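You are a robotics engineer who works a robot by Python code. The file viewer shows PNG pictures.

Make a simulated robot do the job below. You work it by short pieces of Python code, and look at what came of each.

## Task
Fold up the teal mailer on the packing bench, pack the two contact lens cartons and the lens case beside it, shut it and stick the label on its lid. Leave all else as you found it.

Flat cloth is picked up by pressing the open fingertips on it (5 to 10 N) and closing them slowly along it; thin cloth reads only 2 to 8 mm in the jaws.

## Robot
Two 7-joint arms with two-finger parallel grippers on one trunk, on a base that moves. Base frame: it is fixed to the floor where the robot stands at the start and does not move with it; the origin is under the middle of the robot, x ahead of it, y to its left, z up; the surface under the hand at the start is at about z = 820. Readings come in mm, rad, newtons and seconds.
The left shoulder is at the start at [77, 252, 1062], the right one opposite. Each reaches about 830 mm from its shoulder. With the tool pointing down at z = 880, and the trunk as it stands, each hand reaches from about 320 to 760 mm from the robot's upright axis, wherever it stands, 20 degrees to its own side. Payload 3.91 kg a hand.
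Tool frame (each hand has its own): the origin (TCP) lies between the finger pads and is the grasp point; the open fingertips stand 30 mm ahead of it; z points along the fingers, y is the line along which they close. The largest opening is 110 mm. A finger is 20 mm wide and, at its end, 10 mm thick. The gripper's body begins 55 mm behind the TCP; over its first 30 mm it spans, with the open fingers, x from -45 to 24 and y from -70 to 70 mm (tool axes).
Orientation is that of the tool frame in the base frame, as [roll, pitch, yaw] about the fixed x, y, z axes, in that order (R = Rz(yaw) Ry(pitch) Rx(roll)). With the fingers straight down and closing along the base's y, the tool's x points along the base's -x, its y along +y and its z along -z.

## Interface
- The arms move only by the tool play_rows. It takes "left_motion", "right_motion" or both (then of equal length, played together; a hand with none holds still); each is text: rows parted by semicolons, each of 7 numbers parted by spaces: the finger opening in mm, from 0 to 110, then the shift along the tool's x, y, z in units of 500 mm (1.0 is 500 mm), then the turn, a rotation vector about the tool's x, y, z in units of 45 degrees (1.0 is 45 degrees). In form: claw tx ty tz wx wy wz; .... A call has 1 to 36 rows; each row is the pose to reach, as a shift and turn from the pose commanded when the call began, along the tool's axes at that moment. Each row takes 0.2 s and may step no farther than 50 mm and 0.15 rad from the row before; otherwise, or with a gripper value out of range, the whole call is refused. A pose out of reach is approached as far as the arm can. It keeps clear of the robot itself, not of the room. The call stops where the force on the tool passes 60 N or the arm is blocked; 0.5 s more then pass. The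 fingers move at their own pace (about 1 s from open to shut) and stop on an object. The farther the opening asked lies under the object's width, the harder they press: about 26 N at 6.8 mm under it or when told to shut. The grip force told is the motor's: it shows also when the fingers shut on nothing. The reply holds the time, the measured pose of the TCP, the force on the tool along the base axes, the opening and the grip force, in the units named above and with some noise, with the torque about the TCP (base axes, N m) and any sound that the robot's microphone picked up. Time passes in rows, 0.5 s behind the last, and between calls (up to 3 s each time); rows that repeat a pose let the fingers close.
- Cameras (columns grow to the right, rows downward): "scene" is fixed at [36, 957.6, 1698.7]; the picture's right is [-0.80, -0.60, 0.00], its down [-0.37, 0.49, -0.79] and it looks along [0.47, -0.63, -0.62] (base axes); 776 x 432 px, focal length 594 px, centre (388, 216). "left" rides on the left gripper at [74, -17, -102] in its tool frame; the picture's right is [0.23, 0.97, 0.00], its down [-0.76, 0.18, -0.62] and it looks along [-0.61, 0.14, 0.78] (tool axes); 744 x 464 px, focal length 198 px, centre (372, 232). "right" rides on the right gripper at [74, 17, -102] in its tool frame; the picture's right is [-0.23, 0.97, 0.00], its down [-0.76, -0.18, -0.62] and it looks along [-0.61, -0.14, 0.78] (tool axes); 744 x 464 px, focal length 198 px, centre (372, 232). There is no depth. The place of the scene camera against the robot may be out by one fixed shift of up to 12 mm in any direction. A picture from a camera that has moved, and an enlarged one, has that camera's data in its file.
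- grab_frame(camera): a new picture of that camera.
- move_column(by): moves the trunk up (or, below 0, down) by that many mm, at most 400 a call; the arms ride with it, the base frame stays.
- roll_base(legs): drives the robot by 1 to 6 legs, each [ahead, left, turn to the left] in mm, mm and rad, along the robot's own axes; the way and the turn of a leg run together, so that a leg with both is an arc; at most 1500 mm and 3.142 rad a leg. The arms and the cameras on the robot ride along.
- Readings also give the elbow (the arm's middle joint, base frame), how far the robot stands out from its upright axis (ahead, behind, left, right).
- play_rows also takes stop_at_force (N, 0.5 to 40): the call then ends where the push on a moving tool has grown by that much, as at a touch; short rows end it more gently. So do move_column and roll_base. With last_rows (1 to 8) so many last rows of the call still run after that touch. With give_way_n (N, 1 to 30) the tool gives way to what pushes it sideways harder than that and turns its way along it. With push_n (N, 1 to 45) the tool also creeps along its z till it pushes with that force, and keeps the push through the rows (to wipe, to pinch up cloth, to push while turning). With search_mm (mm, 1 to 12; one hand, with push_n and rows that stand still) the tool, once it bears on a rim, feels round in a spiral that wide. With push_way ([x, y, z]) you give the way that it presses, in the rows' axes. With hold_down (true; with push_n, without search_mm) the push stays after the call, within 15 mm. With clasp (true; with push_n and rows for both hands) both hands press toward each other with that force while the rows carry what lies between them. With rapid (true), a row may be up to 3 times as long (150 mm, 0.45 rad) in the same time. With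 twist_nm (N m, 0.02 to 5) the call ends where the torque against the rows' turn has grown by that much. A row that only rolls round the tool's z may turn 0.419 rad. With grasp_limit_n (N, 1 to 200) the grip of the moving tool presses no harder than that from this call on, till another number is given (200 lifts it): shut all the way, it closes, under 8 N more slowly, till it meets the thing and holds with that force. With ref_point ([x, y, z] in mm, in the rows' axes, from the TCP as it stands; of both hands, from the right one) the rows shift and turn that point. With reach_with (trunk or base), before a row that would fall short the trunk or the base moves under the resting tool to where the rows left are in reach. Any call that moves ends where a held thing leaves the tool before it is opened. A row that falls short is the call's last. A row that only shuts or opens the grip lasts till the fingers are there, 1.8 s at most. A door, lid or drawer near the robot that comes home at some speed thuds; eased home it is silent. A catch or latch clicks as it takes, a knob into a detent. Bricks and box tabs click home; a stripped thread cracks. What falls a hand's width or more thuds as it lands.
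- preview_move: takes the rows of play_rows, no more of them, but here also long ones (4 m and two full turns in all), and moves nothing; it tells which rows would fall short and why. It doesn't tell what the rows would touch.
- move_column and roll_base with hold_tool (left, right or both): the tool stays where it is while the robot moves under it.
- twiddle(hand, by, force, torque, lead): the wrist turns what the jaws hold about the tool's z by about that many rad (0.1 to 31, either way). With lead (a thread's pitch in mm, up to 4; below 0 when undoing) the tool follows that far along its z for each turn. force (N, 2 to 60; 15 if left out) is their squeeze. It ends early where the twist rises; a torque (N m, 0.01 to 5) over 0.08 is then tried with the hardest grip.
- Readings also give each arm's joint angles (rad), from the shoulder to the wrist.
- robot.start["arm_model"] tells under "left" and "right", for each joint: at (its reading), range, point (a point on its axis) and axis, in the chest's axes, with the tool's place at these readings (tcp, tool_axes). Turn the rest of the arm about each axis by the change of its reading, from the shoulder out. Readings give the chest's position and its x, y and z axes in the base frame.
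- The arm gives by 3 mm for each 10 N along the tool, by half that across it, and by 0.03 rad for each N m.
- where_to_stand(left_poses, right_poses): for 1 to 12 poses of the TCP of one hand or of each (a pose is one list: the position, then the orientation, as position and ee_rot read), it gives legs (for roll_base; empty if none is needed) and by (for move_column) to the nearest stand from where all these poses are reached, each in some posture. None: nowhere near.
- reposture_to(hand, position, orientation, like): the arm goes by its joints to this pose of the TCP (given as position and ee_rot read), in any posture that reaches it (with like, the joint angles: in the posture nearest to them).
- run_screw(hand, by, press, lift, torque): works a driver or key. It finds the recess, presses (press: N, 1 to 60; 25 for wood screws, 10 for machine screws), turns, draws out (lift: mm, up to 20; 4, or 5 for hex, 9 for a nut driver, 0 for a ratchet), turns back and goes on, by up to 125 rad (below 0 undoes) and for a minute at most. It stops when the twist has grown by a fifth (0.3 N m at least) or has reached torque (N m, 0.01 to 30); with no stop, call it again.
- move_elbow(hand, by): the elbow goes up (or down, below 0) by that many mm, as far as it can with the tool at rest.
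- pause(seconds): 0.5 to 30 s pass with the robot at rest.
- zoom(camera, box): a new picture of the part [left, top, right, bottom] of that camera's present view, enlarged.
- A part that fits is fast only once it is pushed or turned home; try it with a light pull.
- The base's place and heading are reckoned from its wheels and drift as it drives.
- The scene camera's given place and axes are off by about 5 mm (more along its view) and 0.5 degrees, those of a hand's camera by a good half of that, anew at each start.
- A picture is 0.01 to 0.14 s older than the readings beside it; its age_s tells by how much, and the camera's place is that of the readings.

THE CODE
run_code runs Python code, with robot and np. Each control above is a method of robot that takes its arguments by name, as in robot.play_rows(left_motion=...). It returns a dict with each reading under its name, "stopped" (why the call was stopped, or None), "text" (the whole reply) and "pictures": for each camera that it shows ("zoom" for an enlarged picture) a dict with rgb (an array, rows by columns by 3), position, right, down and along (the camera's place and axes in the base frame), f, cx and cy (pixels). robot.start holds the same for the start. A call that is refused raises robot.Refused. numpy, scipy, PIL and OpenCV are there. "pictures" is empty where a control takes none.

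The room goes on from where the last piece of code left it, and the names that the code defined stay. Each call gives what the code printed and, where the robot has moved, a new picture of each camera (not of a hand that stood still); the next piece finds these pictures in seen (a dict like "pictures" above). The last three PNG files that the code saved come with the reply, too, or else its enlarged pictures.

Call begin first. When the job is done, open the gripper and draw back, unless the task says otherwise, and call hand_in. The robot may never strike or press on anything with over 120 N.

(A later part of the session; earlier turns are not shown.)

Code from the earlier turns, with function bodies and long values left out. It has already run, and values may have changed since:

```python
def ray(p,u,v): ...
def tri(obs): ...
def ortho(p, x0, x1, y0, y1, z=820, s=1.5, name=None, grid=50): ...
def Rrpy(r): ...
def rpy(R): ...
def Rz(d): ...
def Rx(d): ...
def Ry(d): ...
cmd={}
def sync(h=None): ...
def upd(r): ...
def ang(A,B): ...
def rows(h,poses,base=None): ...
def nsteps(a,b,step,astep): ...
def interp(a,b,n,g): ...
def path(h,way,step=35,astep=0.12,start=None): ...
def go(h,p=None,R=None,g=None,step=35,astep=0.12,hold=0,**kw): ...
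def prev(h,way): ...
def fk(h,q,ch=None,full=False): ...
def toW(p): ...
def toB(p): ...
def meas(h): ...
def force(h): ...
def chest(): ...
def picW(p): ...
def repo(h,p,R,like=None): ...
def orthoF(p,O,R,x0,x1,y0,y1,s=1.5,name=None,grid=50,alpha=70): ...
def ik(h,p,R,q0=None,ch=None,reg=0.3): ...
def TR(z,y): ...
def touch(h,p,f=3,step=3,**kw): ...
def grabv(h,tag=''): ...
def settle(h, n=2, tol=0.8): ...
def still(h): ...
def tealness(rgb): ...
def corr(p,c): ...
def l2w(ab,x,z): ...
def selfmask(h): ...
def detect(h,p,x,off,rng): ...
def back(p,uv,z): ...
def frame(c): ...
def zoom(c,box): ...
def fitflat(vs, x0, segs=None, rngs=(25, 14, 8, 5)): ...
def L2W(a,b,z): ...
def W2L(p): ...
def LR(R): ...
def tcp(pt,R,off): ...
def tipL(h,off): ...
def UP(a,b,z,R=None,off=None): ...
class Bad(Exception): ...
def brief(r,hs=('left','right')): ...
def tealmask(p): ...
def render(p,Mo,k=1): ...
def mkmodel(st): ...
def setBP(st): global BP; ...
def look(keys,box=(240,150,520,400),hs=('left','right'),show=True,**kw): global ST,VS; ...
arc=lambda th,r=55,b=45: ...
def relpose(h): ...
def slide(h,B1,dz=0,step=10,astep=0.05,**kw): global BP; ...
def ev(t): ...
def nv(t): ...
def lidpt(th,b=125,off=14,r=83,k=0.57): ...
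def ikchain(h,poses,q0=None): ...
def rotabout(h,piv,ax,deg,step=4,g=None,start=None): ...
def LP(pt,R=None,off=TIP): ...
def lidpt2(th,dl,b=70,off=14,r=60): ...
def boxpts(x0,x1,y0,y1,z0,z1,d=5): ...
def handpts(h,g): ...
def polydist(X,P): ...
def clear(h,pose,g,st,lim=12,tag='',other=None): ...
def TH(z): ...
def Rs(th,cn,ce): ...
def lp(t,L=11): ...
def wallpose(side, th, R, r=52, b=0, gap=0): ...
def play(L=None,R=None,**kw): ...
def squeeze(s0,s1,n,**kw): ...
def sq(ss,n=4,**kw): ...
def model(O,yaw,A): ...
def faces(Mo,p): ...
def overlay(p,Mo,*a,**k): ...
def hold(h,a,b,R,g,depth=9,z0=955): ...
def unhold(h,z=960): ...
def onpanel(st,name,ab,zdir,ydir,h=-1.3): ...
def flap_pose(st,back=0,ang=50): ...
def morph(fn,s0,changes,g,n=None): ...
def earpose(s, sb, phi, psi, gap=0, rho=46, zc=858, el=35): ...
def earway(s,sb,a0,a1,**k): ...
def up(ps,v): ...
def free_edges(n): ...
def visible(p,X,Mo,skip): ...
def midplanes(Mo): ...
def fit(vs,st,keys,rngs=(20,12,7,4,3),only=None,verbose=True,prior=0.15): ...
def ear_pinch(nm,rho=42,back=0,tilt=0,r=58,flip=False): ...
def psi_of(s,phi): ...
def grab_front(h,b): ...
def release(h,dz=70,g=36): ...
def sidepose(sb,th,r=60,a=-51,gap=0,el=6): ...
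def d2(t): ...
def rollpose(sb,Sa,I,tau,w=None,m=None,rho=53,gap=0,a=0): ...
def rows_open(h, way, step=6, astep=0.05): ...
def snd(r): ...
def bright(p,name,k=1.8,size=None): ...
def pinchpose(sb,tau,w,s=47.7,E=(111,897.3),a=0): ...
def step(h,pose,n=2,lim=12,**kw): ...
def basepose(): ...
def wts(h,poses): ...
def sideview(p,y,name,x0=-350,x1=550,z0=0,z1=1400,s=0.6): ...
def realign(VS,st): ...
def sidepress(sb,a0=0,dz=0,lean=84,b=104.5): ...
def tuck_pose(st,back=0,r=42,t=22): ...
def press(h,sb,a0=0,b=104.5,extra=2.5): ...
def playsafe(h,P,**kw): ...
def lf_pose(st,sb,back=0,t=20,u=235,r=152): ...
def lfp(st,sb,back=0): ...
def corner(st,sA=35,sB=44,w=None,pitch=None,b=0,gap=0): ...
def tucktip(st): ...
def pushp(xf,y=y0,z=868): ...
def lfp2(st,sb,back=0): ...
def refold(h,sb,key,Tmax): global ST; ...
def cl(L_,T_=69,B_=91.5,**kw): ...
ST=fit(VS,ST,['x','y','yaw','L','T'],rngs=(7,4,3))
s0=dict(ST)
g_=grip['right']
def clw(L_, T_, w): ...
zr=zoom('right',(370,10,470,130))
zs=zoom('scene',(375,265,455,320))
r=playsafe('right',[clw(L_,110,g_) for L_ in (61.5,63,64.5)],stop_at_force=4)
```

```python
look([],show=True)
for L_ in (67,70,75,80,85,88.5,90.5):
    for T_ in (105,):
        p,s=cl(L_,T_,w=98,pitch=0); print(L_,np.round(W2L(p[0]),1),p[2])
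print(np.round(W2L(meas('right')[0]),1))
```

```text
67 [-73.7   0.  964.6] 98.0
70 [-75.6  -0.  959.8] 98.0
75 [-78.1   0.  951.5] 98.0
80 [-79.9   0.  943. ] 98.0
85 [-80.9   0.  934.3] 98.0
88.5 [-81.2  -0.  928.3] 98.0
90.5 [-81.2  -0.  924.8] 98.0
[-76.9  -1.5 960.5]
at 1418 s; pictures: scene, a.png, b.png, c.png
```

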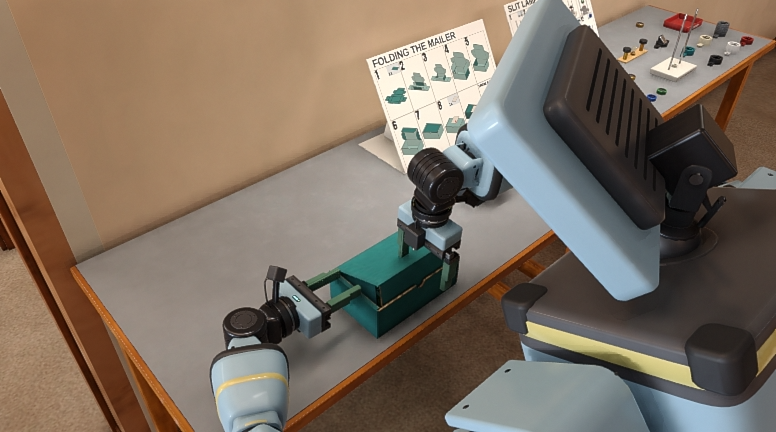

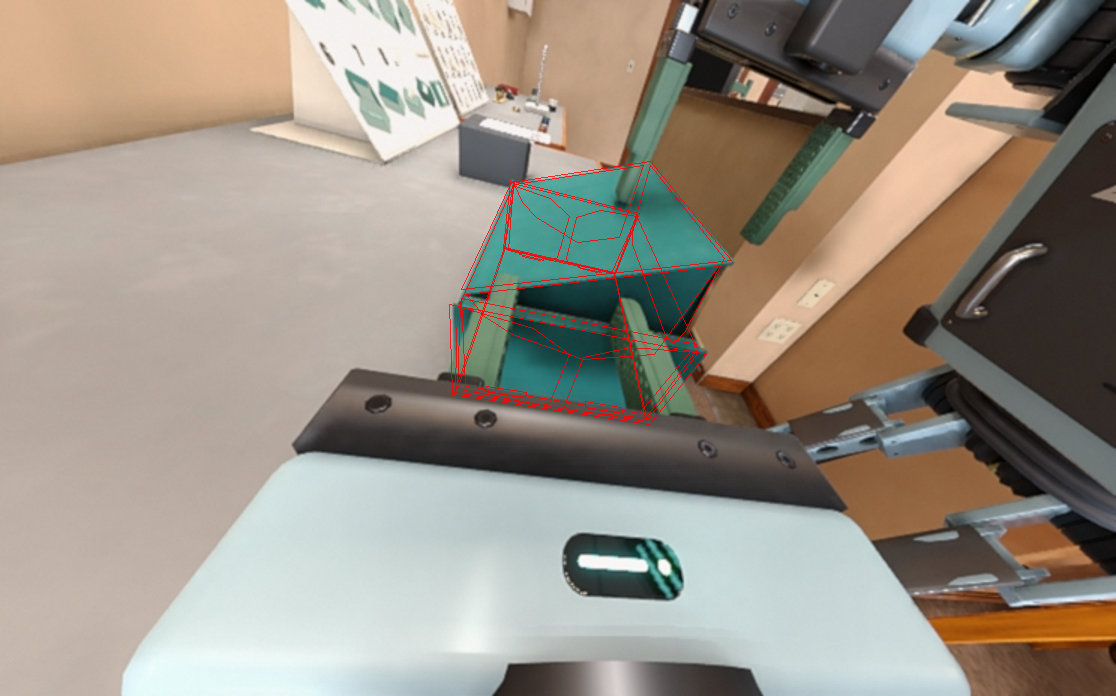

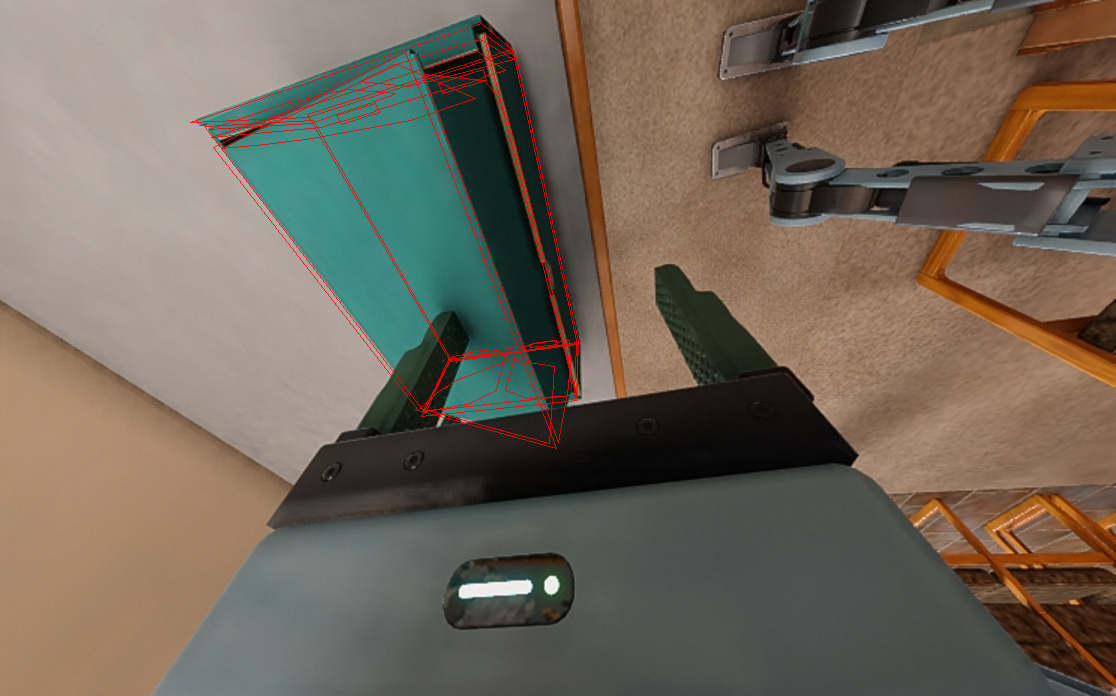

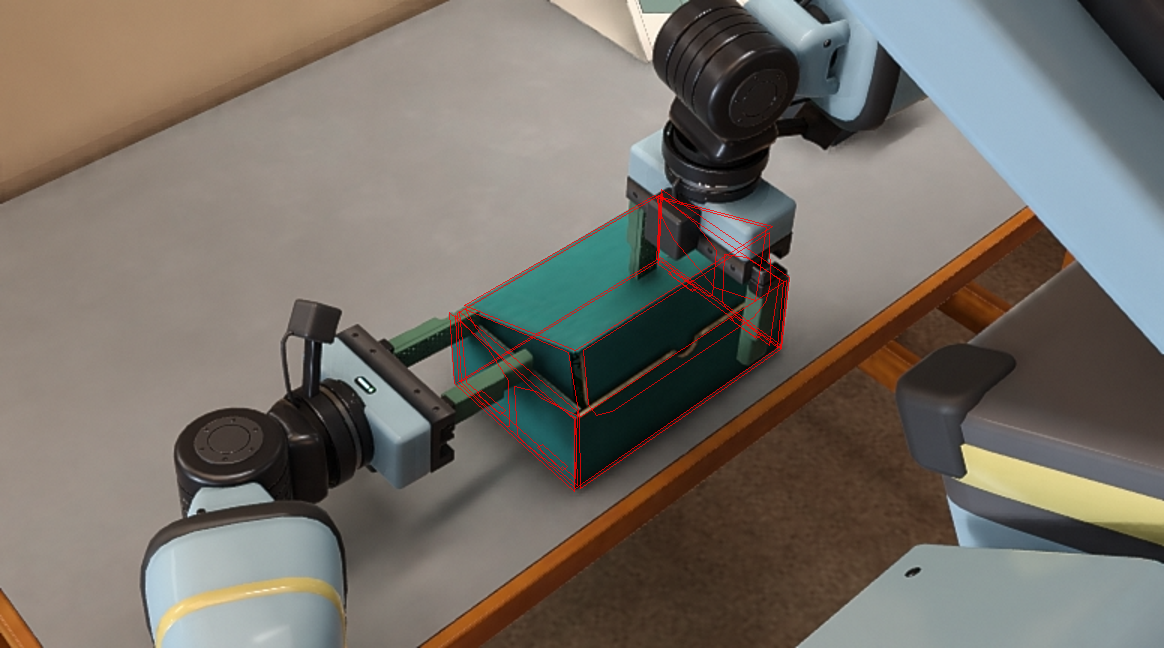

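```python
s0=dict(ST)
for L_ in (70,73,76,79):
    p,s=cl(L_,100,w=98,pitch=2)
    ok=step('right',p,n=2,lim=7)
    print('   left',force('left'))
    if not ok: break
look(['x','y','yaw','L'])
print({k:round(float(ST[k]),1) for k in ('x','y','yaw','L','B')})
```

```text
g=98.0 open=98.1 gf=0.0 F [0.4 1.  1.3] T [0.01, -0.05, 0.04] [-79.   -0.7 958.5] []
   left [-0.8  1.3  9.5]
g=98.0 open=98.2 gf=0.7 F [-0.5  0.4  2.9] T [-0.04, -0.09, -0.03] [-80.1  -3.2 953.2] []
   left [-0.4  1.3  9.6]
g=98.0 open=98.1 gf=0.1 F [ 0.4  0.1 -0.2] T [-0.01, 0.01, -0.02] [-80.7  -0.  947.9] []
   left [-0.5  0.8 10.7]
g=98.0 open=98.1 gf=1.0 F [ 0.8 -0.   1.9] T [-0.04, -0.06, 0.0] [-82.1   0.2 942.8] []
   left [-0.4  1.4 10.7]
x=465.1(0.1) y=31.3(0.2) yaw=1.1(0.1) L=79.3(0.1) n=301 ridge=41 med=0.72
{'x': 465.1, 'y': 31.3, 'yaw': 1.1, 'L': 79.3, 'B': 91.5}
at 1422 s; pictures: scene, right, a.png, b.png, c.png
```

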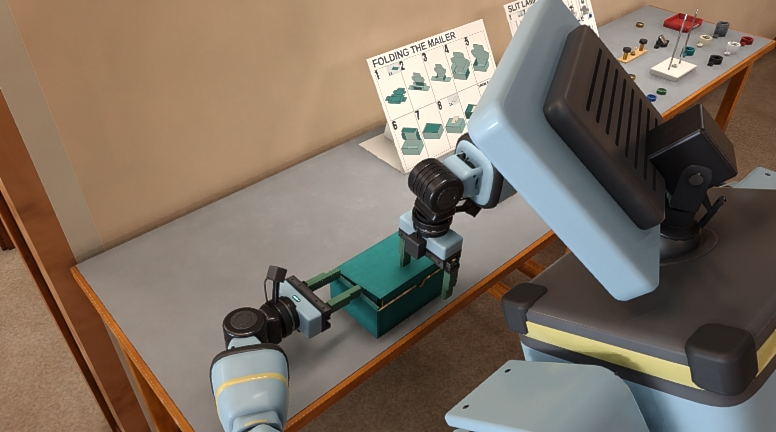

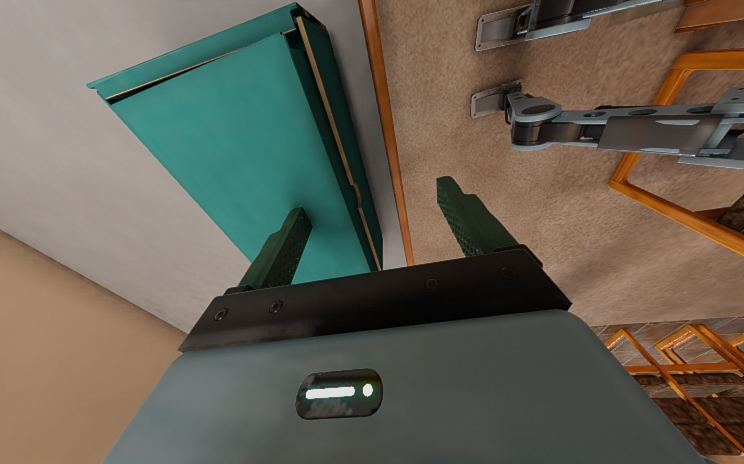

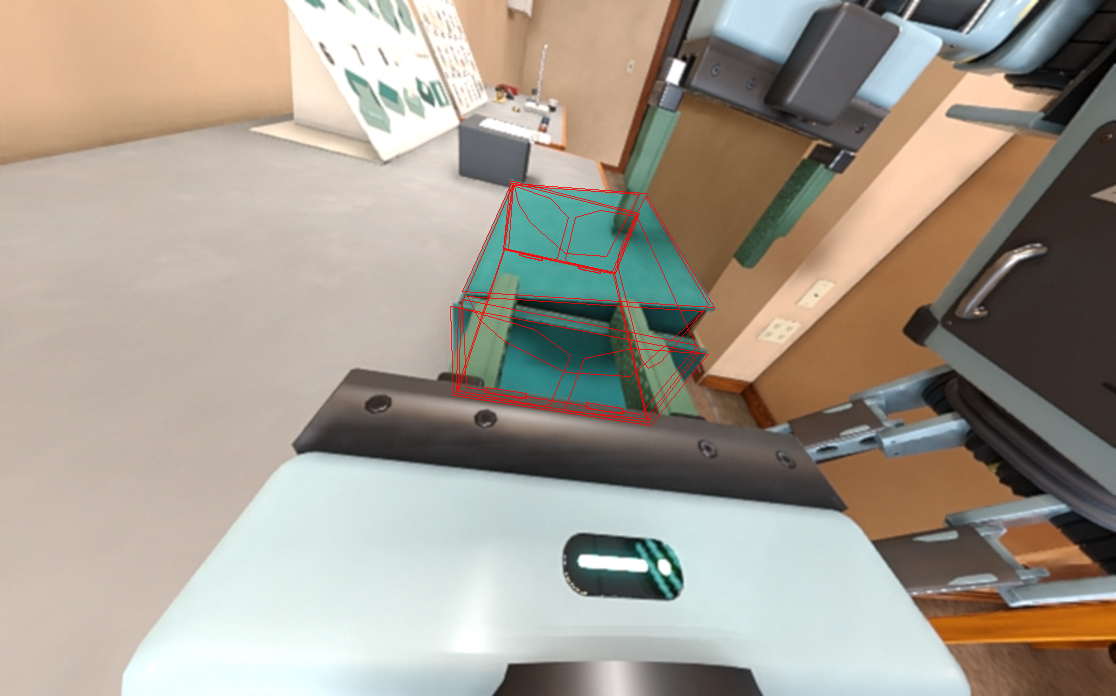

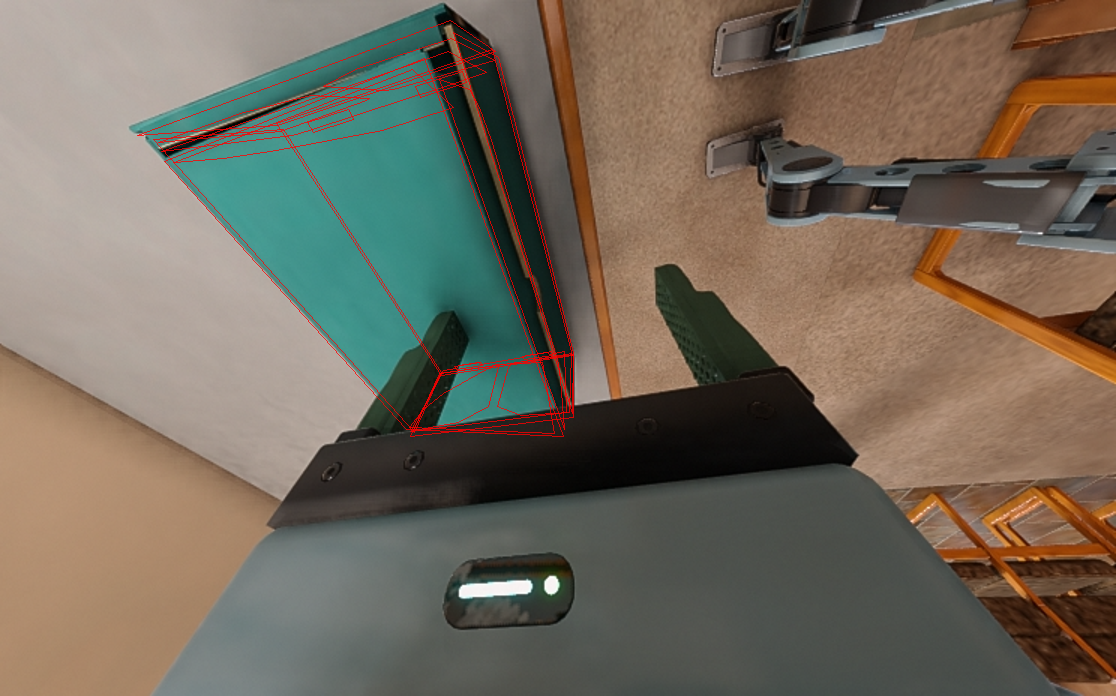

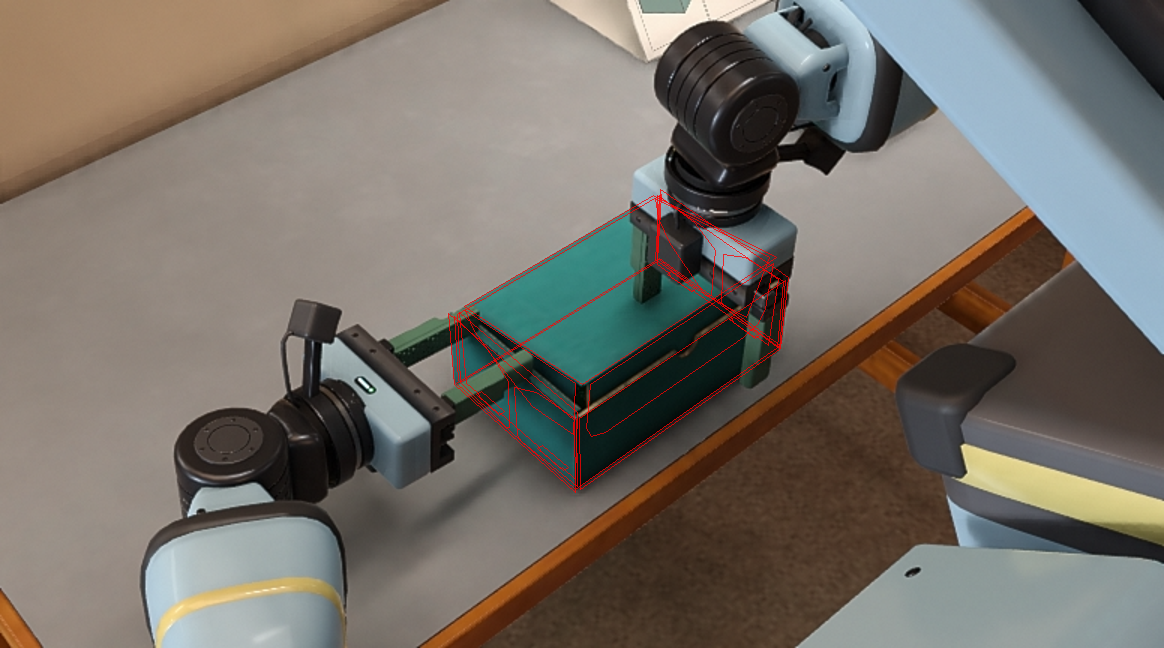

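```python
for L_ in (82,84.5,86.5,88.5):
    p,s=cl(L_,95,w=98,pitch=1)
    ok=step('right',p,n=2,lim=7)
    print('   left',force('left'))
    if not ok: break
look(['x','y','yaw','L','B'])
print({k:round(float(ST[k]),1) for k in ('x','y','yaw','L','B')})
```

```text
g=98.0 open=98.0 gf=0.1 F [-0.2  0.1  1.3] T [-0.02, -0.05, 0.01] [-81.1  -0.9 938.2] []
   left [-0.5  1.5  9.1]
g=98.0 open=97.8 gf=0.3 F [0.5 0.3 2.9] T [-0.01, -0.12, 0.01] [-82.5  -0.9 933.5] []
   left [-0.8  0.5 10.4]
g=98.0 open=97.8 gf=0.4 F [1.7 1.3 1. ] T [-0.05, -0.05, 0.0] [-82.4  -1.3 930.3] []
   left [-0.6  0.2  9.2]
g=98.0 open=98.4 gf=0.0 F [-0.5  0.1  1.4] T [0.0, -0.04, 0.09] [-82.6  -1.1 925.9] []
   left [-0.6  0.7 10.4]
x=464.6(0.2) y=31.6(0.3) yaw=1.3(0.1) L=89.3(0.2) B=90.9(0.2) n=328 ridge=31 med=0.75
{'x': 464.6, 'y': 31.6, 'yaw': 1.3, 'L': 89.3, 'B': 90.9}
at 1425 s; pictures: scene, right, a.png, b.png, c.png
```

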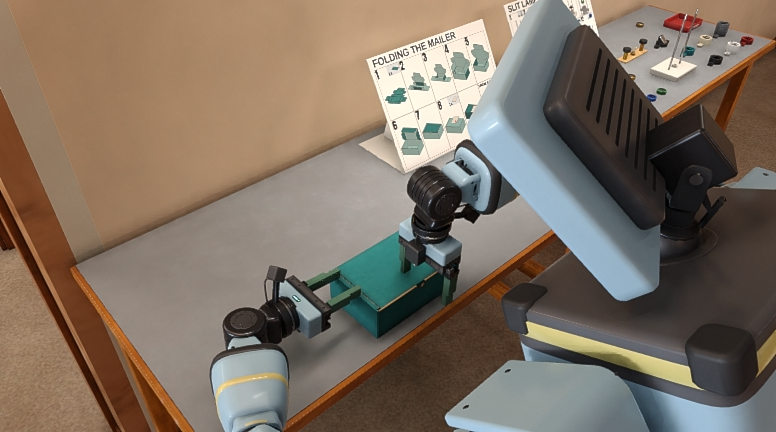

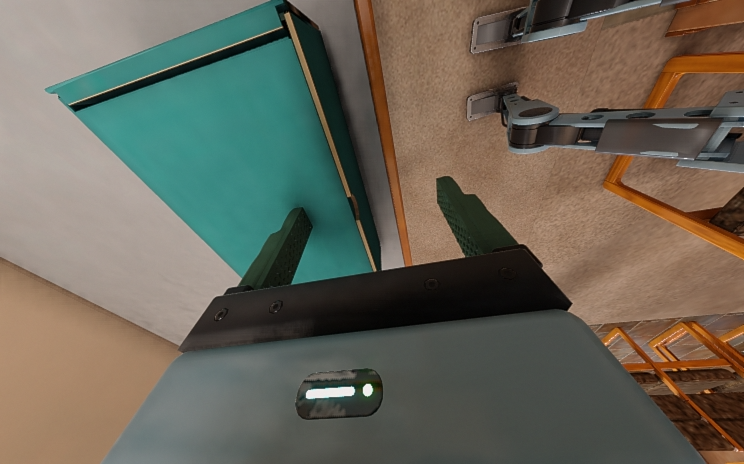

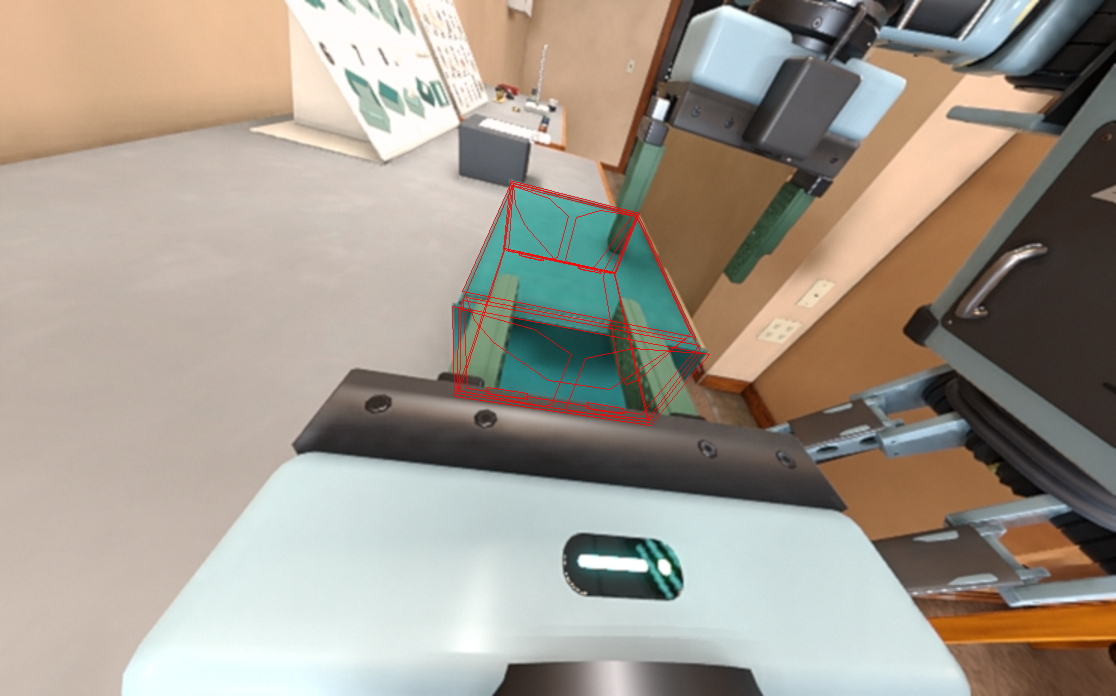

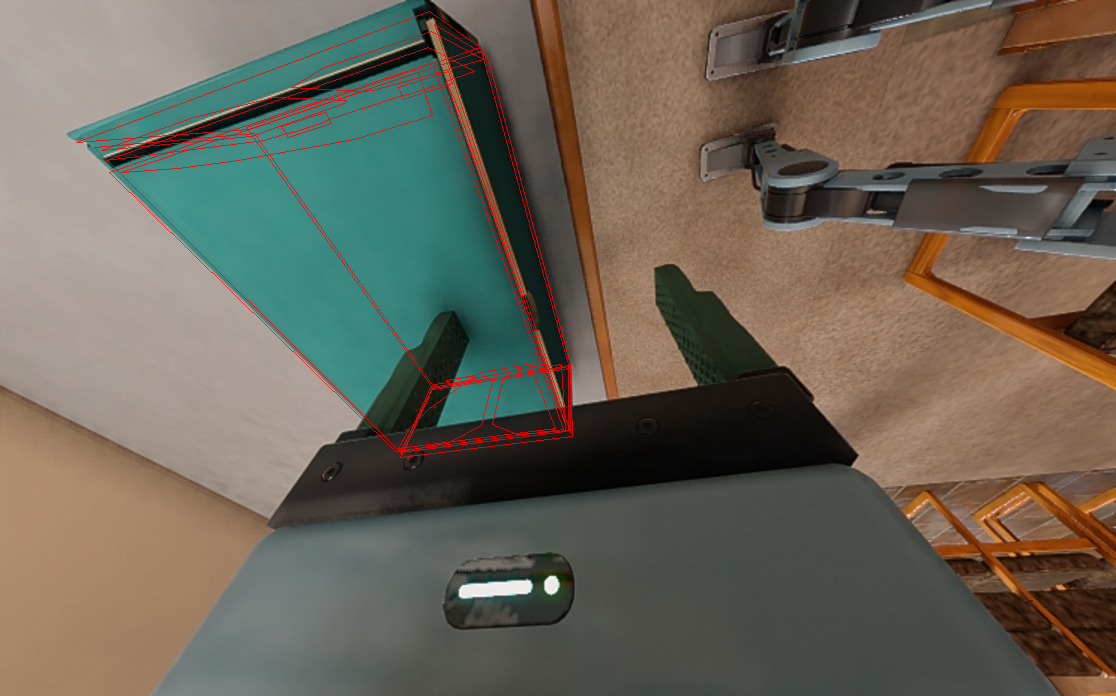

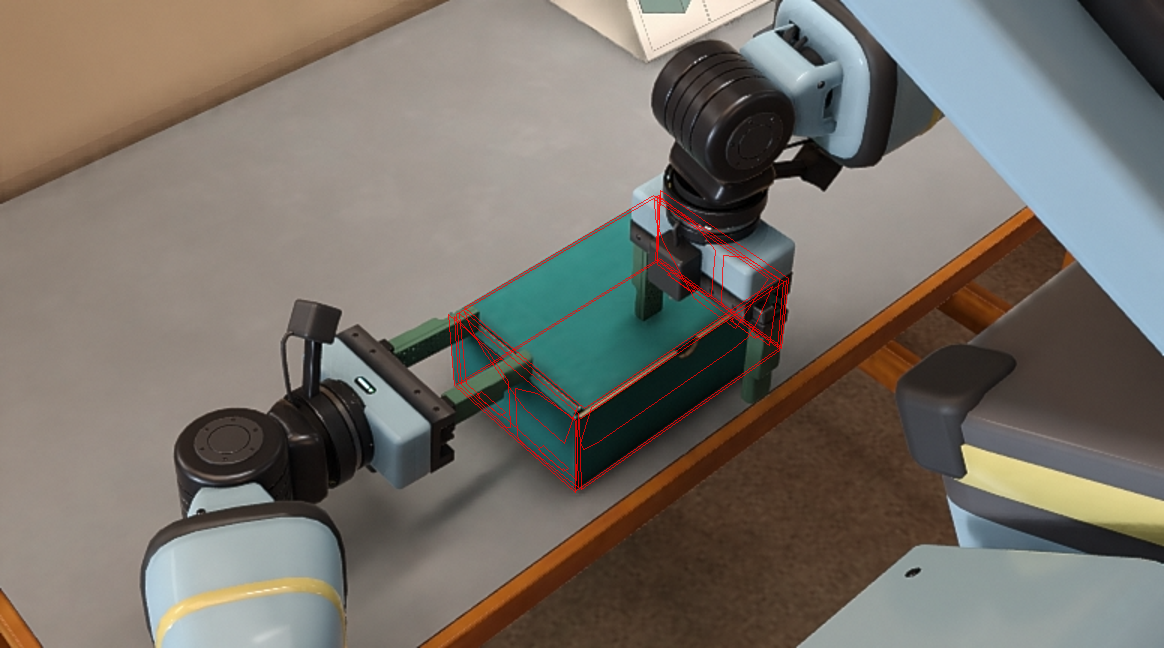

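```python
p0,s=cl(88.5,92,w=98,pitch=1)
for d in (1.5,3,4.5,6,7.5,9):
    p=(p0[0]-np.array([0,0,d]),p0[1],p0[2])
    ok=step('right',p,n=3,lim=6)
    print('   left',force('left'))
    if not ok: break
look(['x','y','yaw','L','B'])
print({k:round(float(ST[k]),1) for k in ('x','y','yaw','L','B')})
```

```text
g=98.0 open=98.4 gf=0.1 F [-0.6 -1.6  1.5] T [-0.04, -0.04, -0.06] [-81.4  -1.8 924.1] []
   left [0.6 1.7 9.9]
g=98.0 open=98.4 gf=0.0 F [ 0.1 -1.3  2. ] T [-0.07, -0.1, -0.08] [-82.1  -1.6 923.3] []
   left [ 0.   0.9 10.4]
g=98.0 open=98.1 gf=0.3 F [-0.1 -1.6  4. ] T [-0.09, -0.17, -0.09] [-82.3  -1.7 923. ] []
   left [0.1 0.6 9.9]
g=98.0 open=98.0 gf=0.0 F [-0.2 -2.2  5.7] T [-0.09, -0.25, -0.08] [-82.4  -1.7 922.8] []
   left [0.1 1.  9.5]
x=465.0(0.2) y=31.1(0.2) yaw=1.4(0.1) L=89.5(0.2) B=91.2(0.2) n=257 ridge=18 med=0.53
{'x': 465.0, 'y': 31.1, 'yaw': 1.4, 'L': 89.5, 'B': 91.2}
at 1428 s; pictures: scene, right, a.png, b.png, c.png
```

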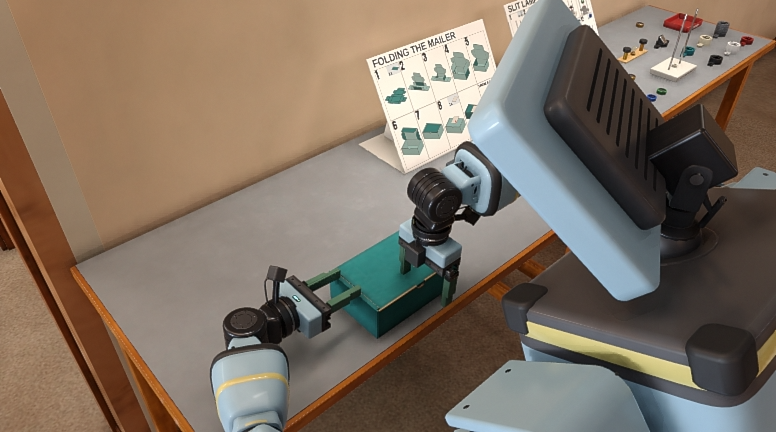

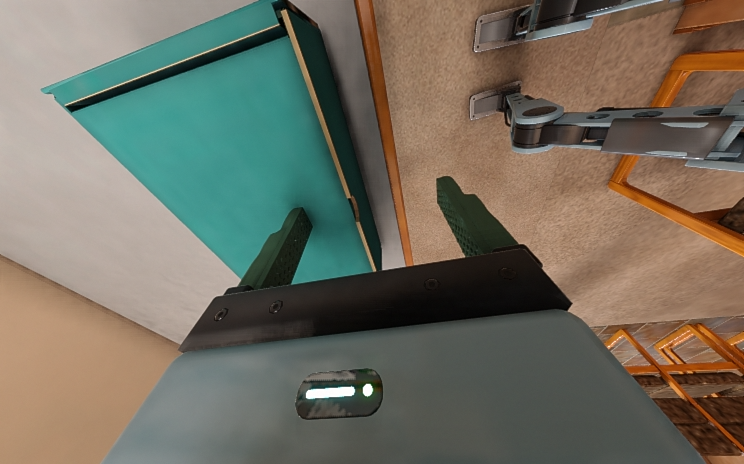

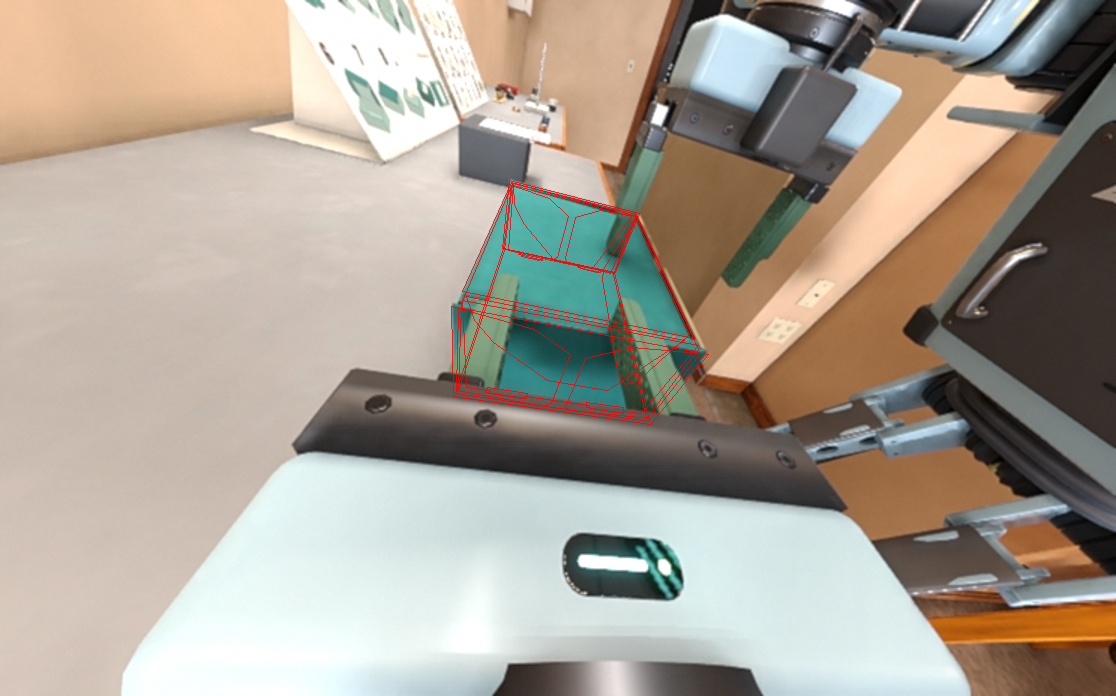

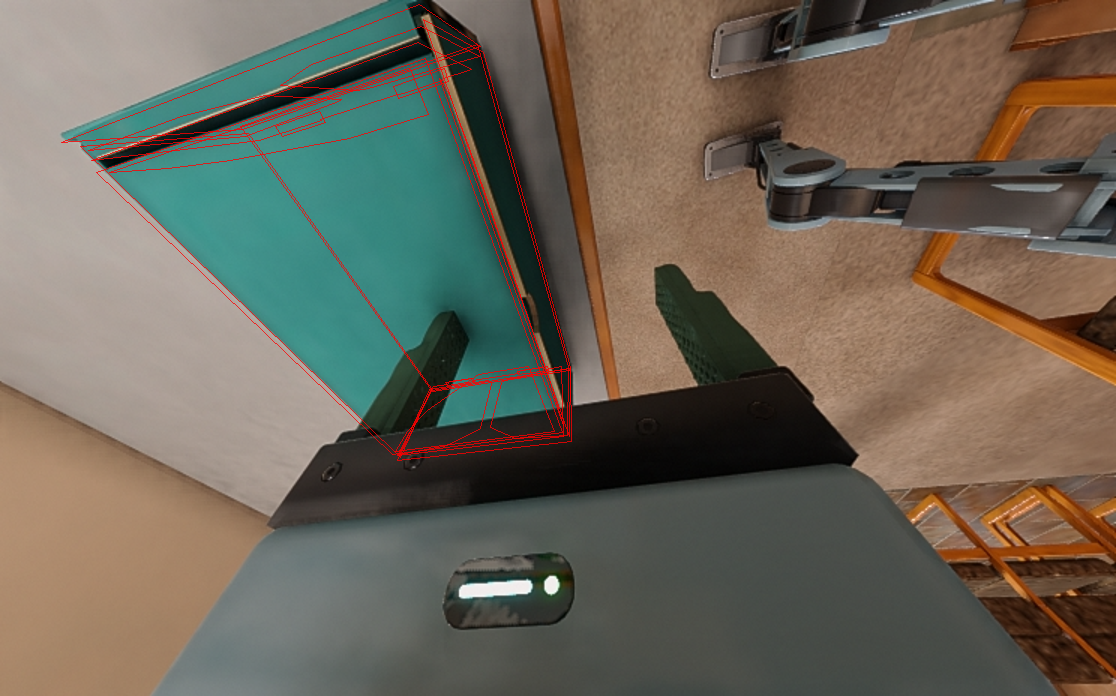

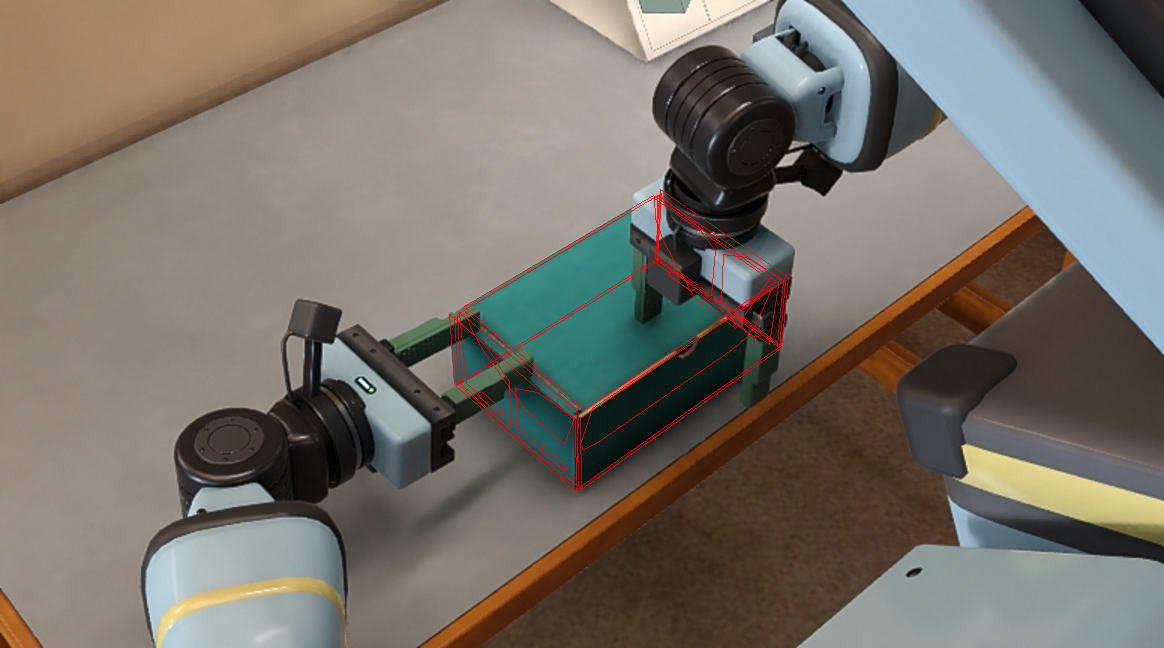

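```python
upd(robot.pause(seconds=2))
for d in (3,0,-3,-8,-15,-30):
    p=(p0[0]-np.array([0,0,d]),p0[1],p0[2])
    ok=step('right',p,n=2,lim=9)
upd(robot.pause(seconds=2))
look(['x','y','yaw','L','B'])
print({k:round(float(ST[k]),1) for k in ('x','y','yaw','L','B')})
```

```text
g=98.0 open=98.0 gf=0.1 F [-0.7 -0.   1. ] T [0.01, -0.04, -0.02] [-83.1  -1.  923.3] []
g=98.0 open=98.0 gf=0.0 F [-0.4  0.2  0.3] T [0.02, 0.0, -0.02] [-81.4   1.2 926.9] []
g=98.0 open=98.0 gf=0.1 F [ 0.  -0.2 -0.1] T [-0.01, -0.01, 0.0] [-82.4   0.  928.8] []
g=98.0 open=98.0 gf=0.1 F [ 0.1 -0.1 -0.4] T [-0.01, -0.01, 0.02] [-82.5  -1.6 933.2] []
g=98.0 open=98.0 gf=0.0 F [ 0.5 -0.2 -0.9] T [-0.04, -0.03, 0.0] [-82.4   0.2 939.7] []
g=98.0 open=98.0 gf=0.1 F [-0.1 -0.2  0.1] T [0.01, 0.01, 0.0] [-81.5   0.2 956. ] []
x=465.0(0.2) y=32.9(0.2) yaw=1.5(0.1) L=89.7(0.2) B=91.1(0.2) n=314 ridge=34 med=0.74
{'x': 465.0, 'y': 32.9, 'yaw': 1.5, 'L': 89.7, 'B': 91.1}
at 1436 s; pictures: scene, right, a.png, b.png, c.png
```

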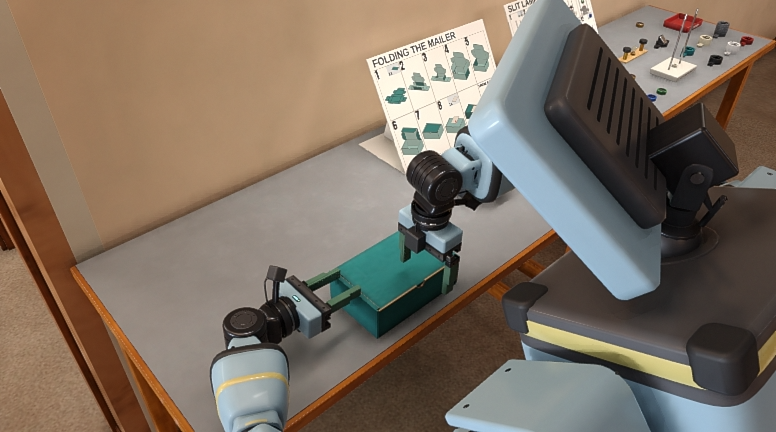

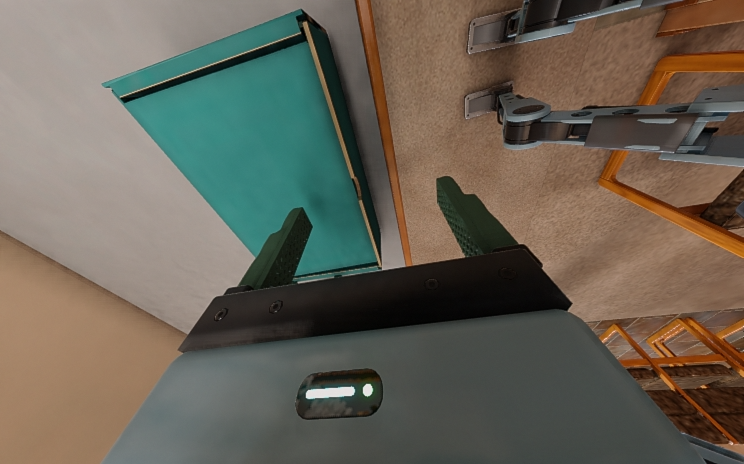

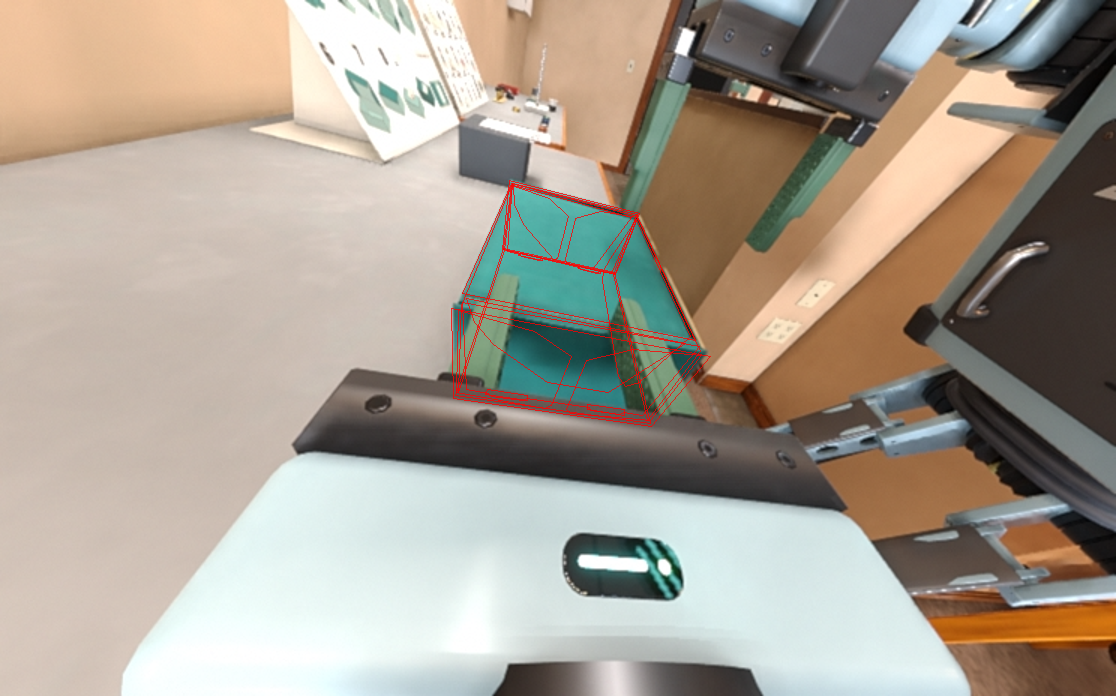

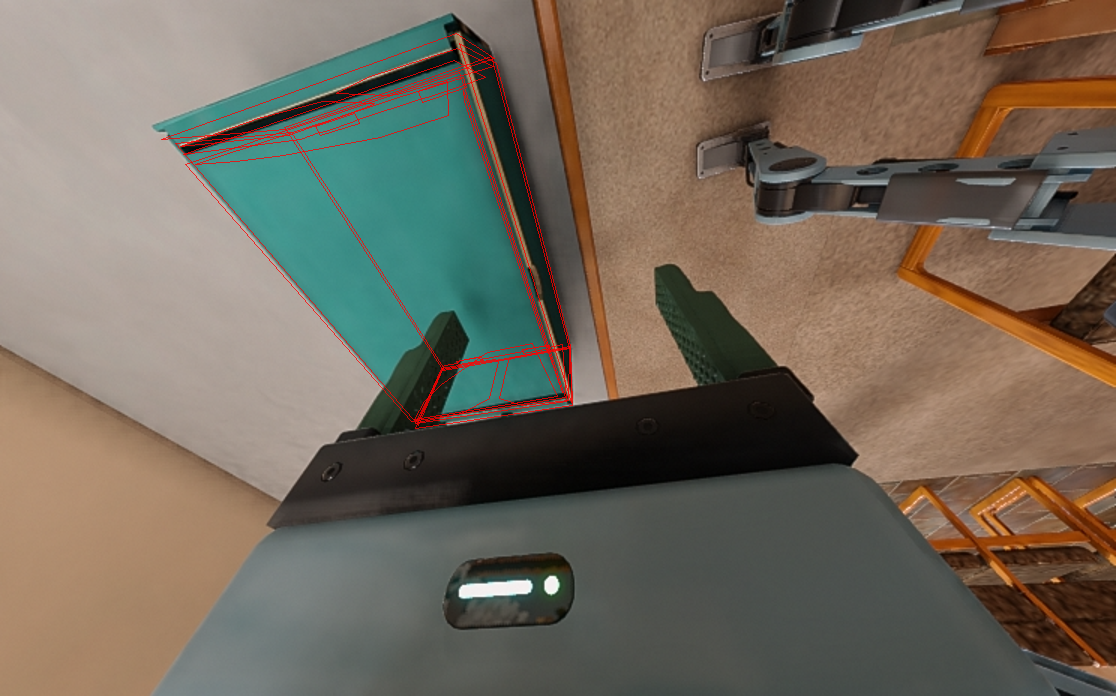

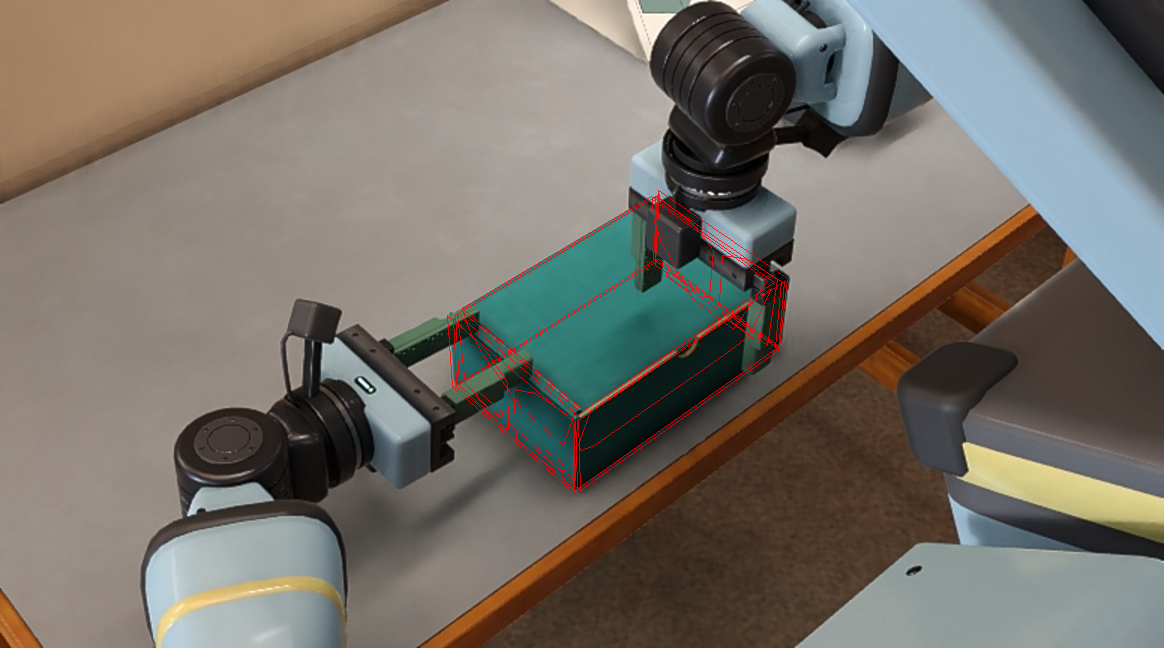

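```python
print(cmd['left'], meas('left')[0])
pl,Rl=cmd['left'][0].copy(),cmd['left'][1].copy()
pm=meas('left')[0]
go('left',np.array([pl[0],pl[1],pm[2]+4]),Rl,50,step=4,quiet=True)
print(force('left'))
go('left',np.array([pl[0],pl[1],pm[2]+25]),Rl,50,step=10,quiet=True)
go('left',np.array([pl[0],pl[1]+30,pm[2]+60]),Rl,50,step=20,quiet=True)
go('right',p0[0]+np.array([0,0,90]),p0[1],98,step=25,quiet=True)
upd(robot.pause(seconds=3))
look(['x','y','yaw','L','B'])
print({k:round(float(ST[k]),1) for k in ('x','y','yaw','L','B')})
```

```text
(array([477. , 165.8, 904.2]), array([[ 0. , -1. ,  0. ],
       [-0.1, -0. , -1. ],
       [ 1. ,  0. , -0.1]])) [476.6 165.8 910.9]
[ 0.4 -0.6 -0.9]
x=465.1(0.2) y=32.4(0.2) yaw=1.5(0.1) L=89.0(0.3) B=91.2(0.2) n=306 ridge=19 med=0.60
{'x': 465.1, 'y': 32.4, 'yaw': 1.5, 'L': 89.0, 'B': 91.2}
at 1444 s; pictures: scene, right, left, a.png, b.png, c.png
```

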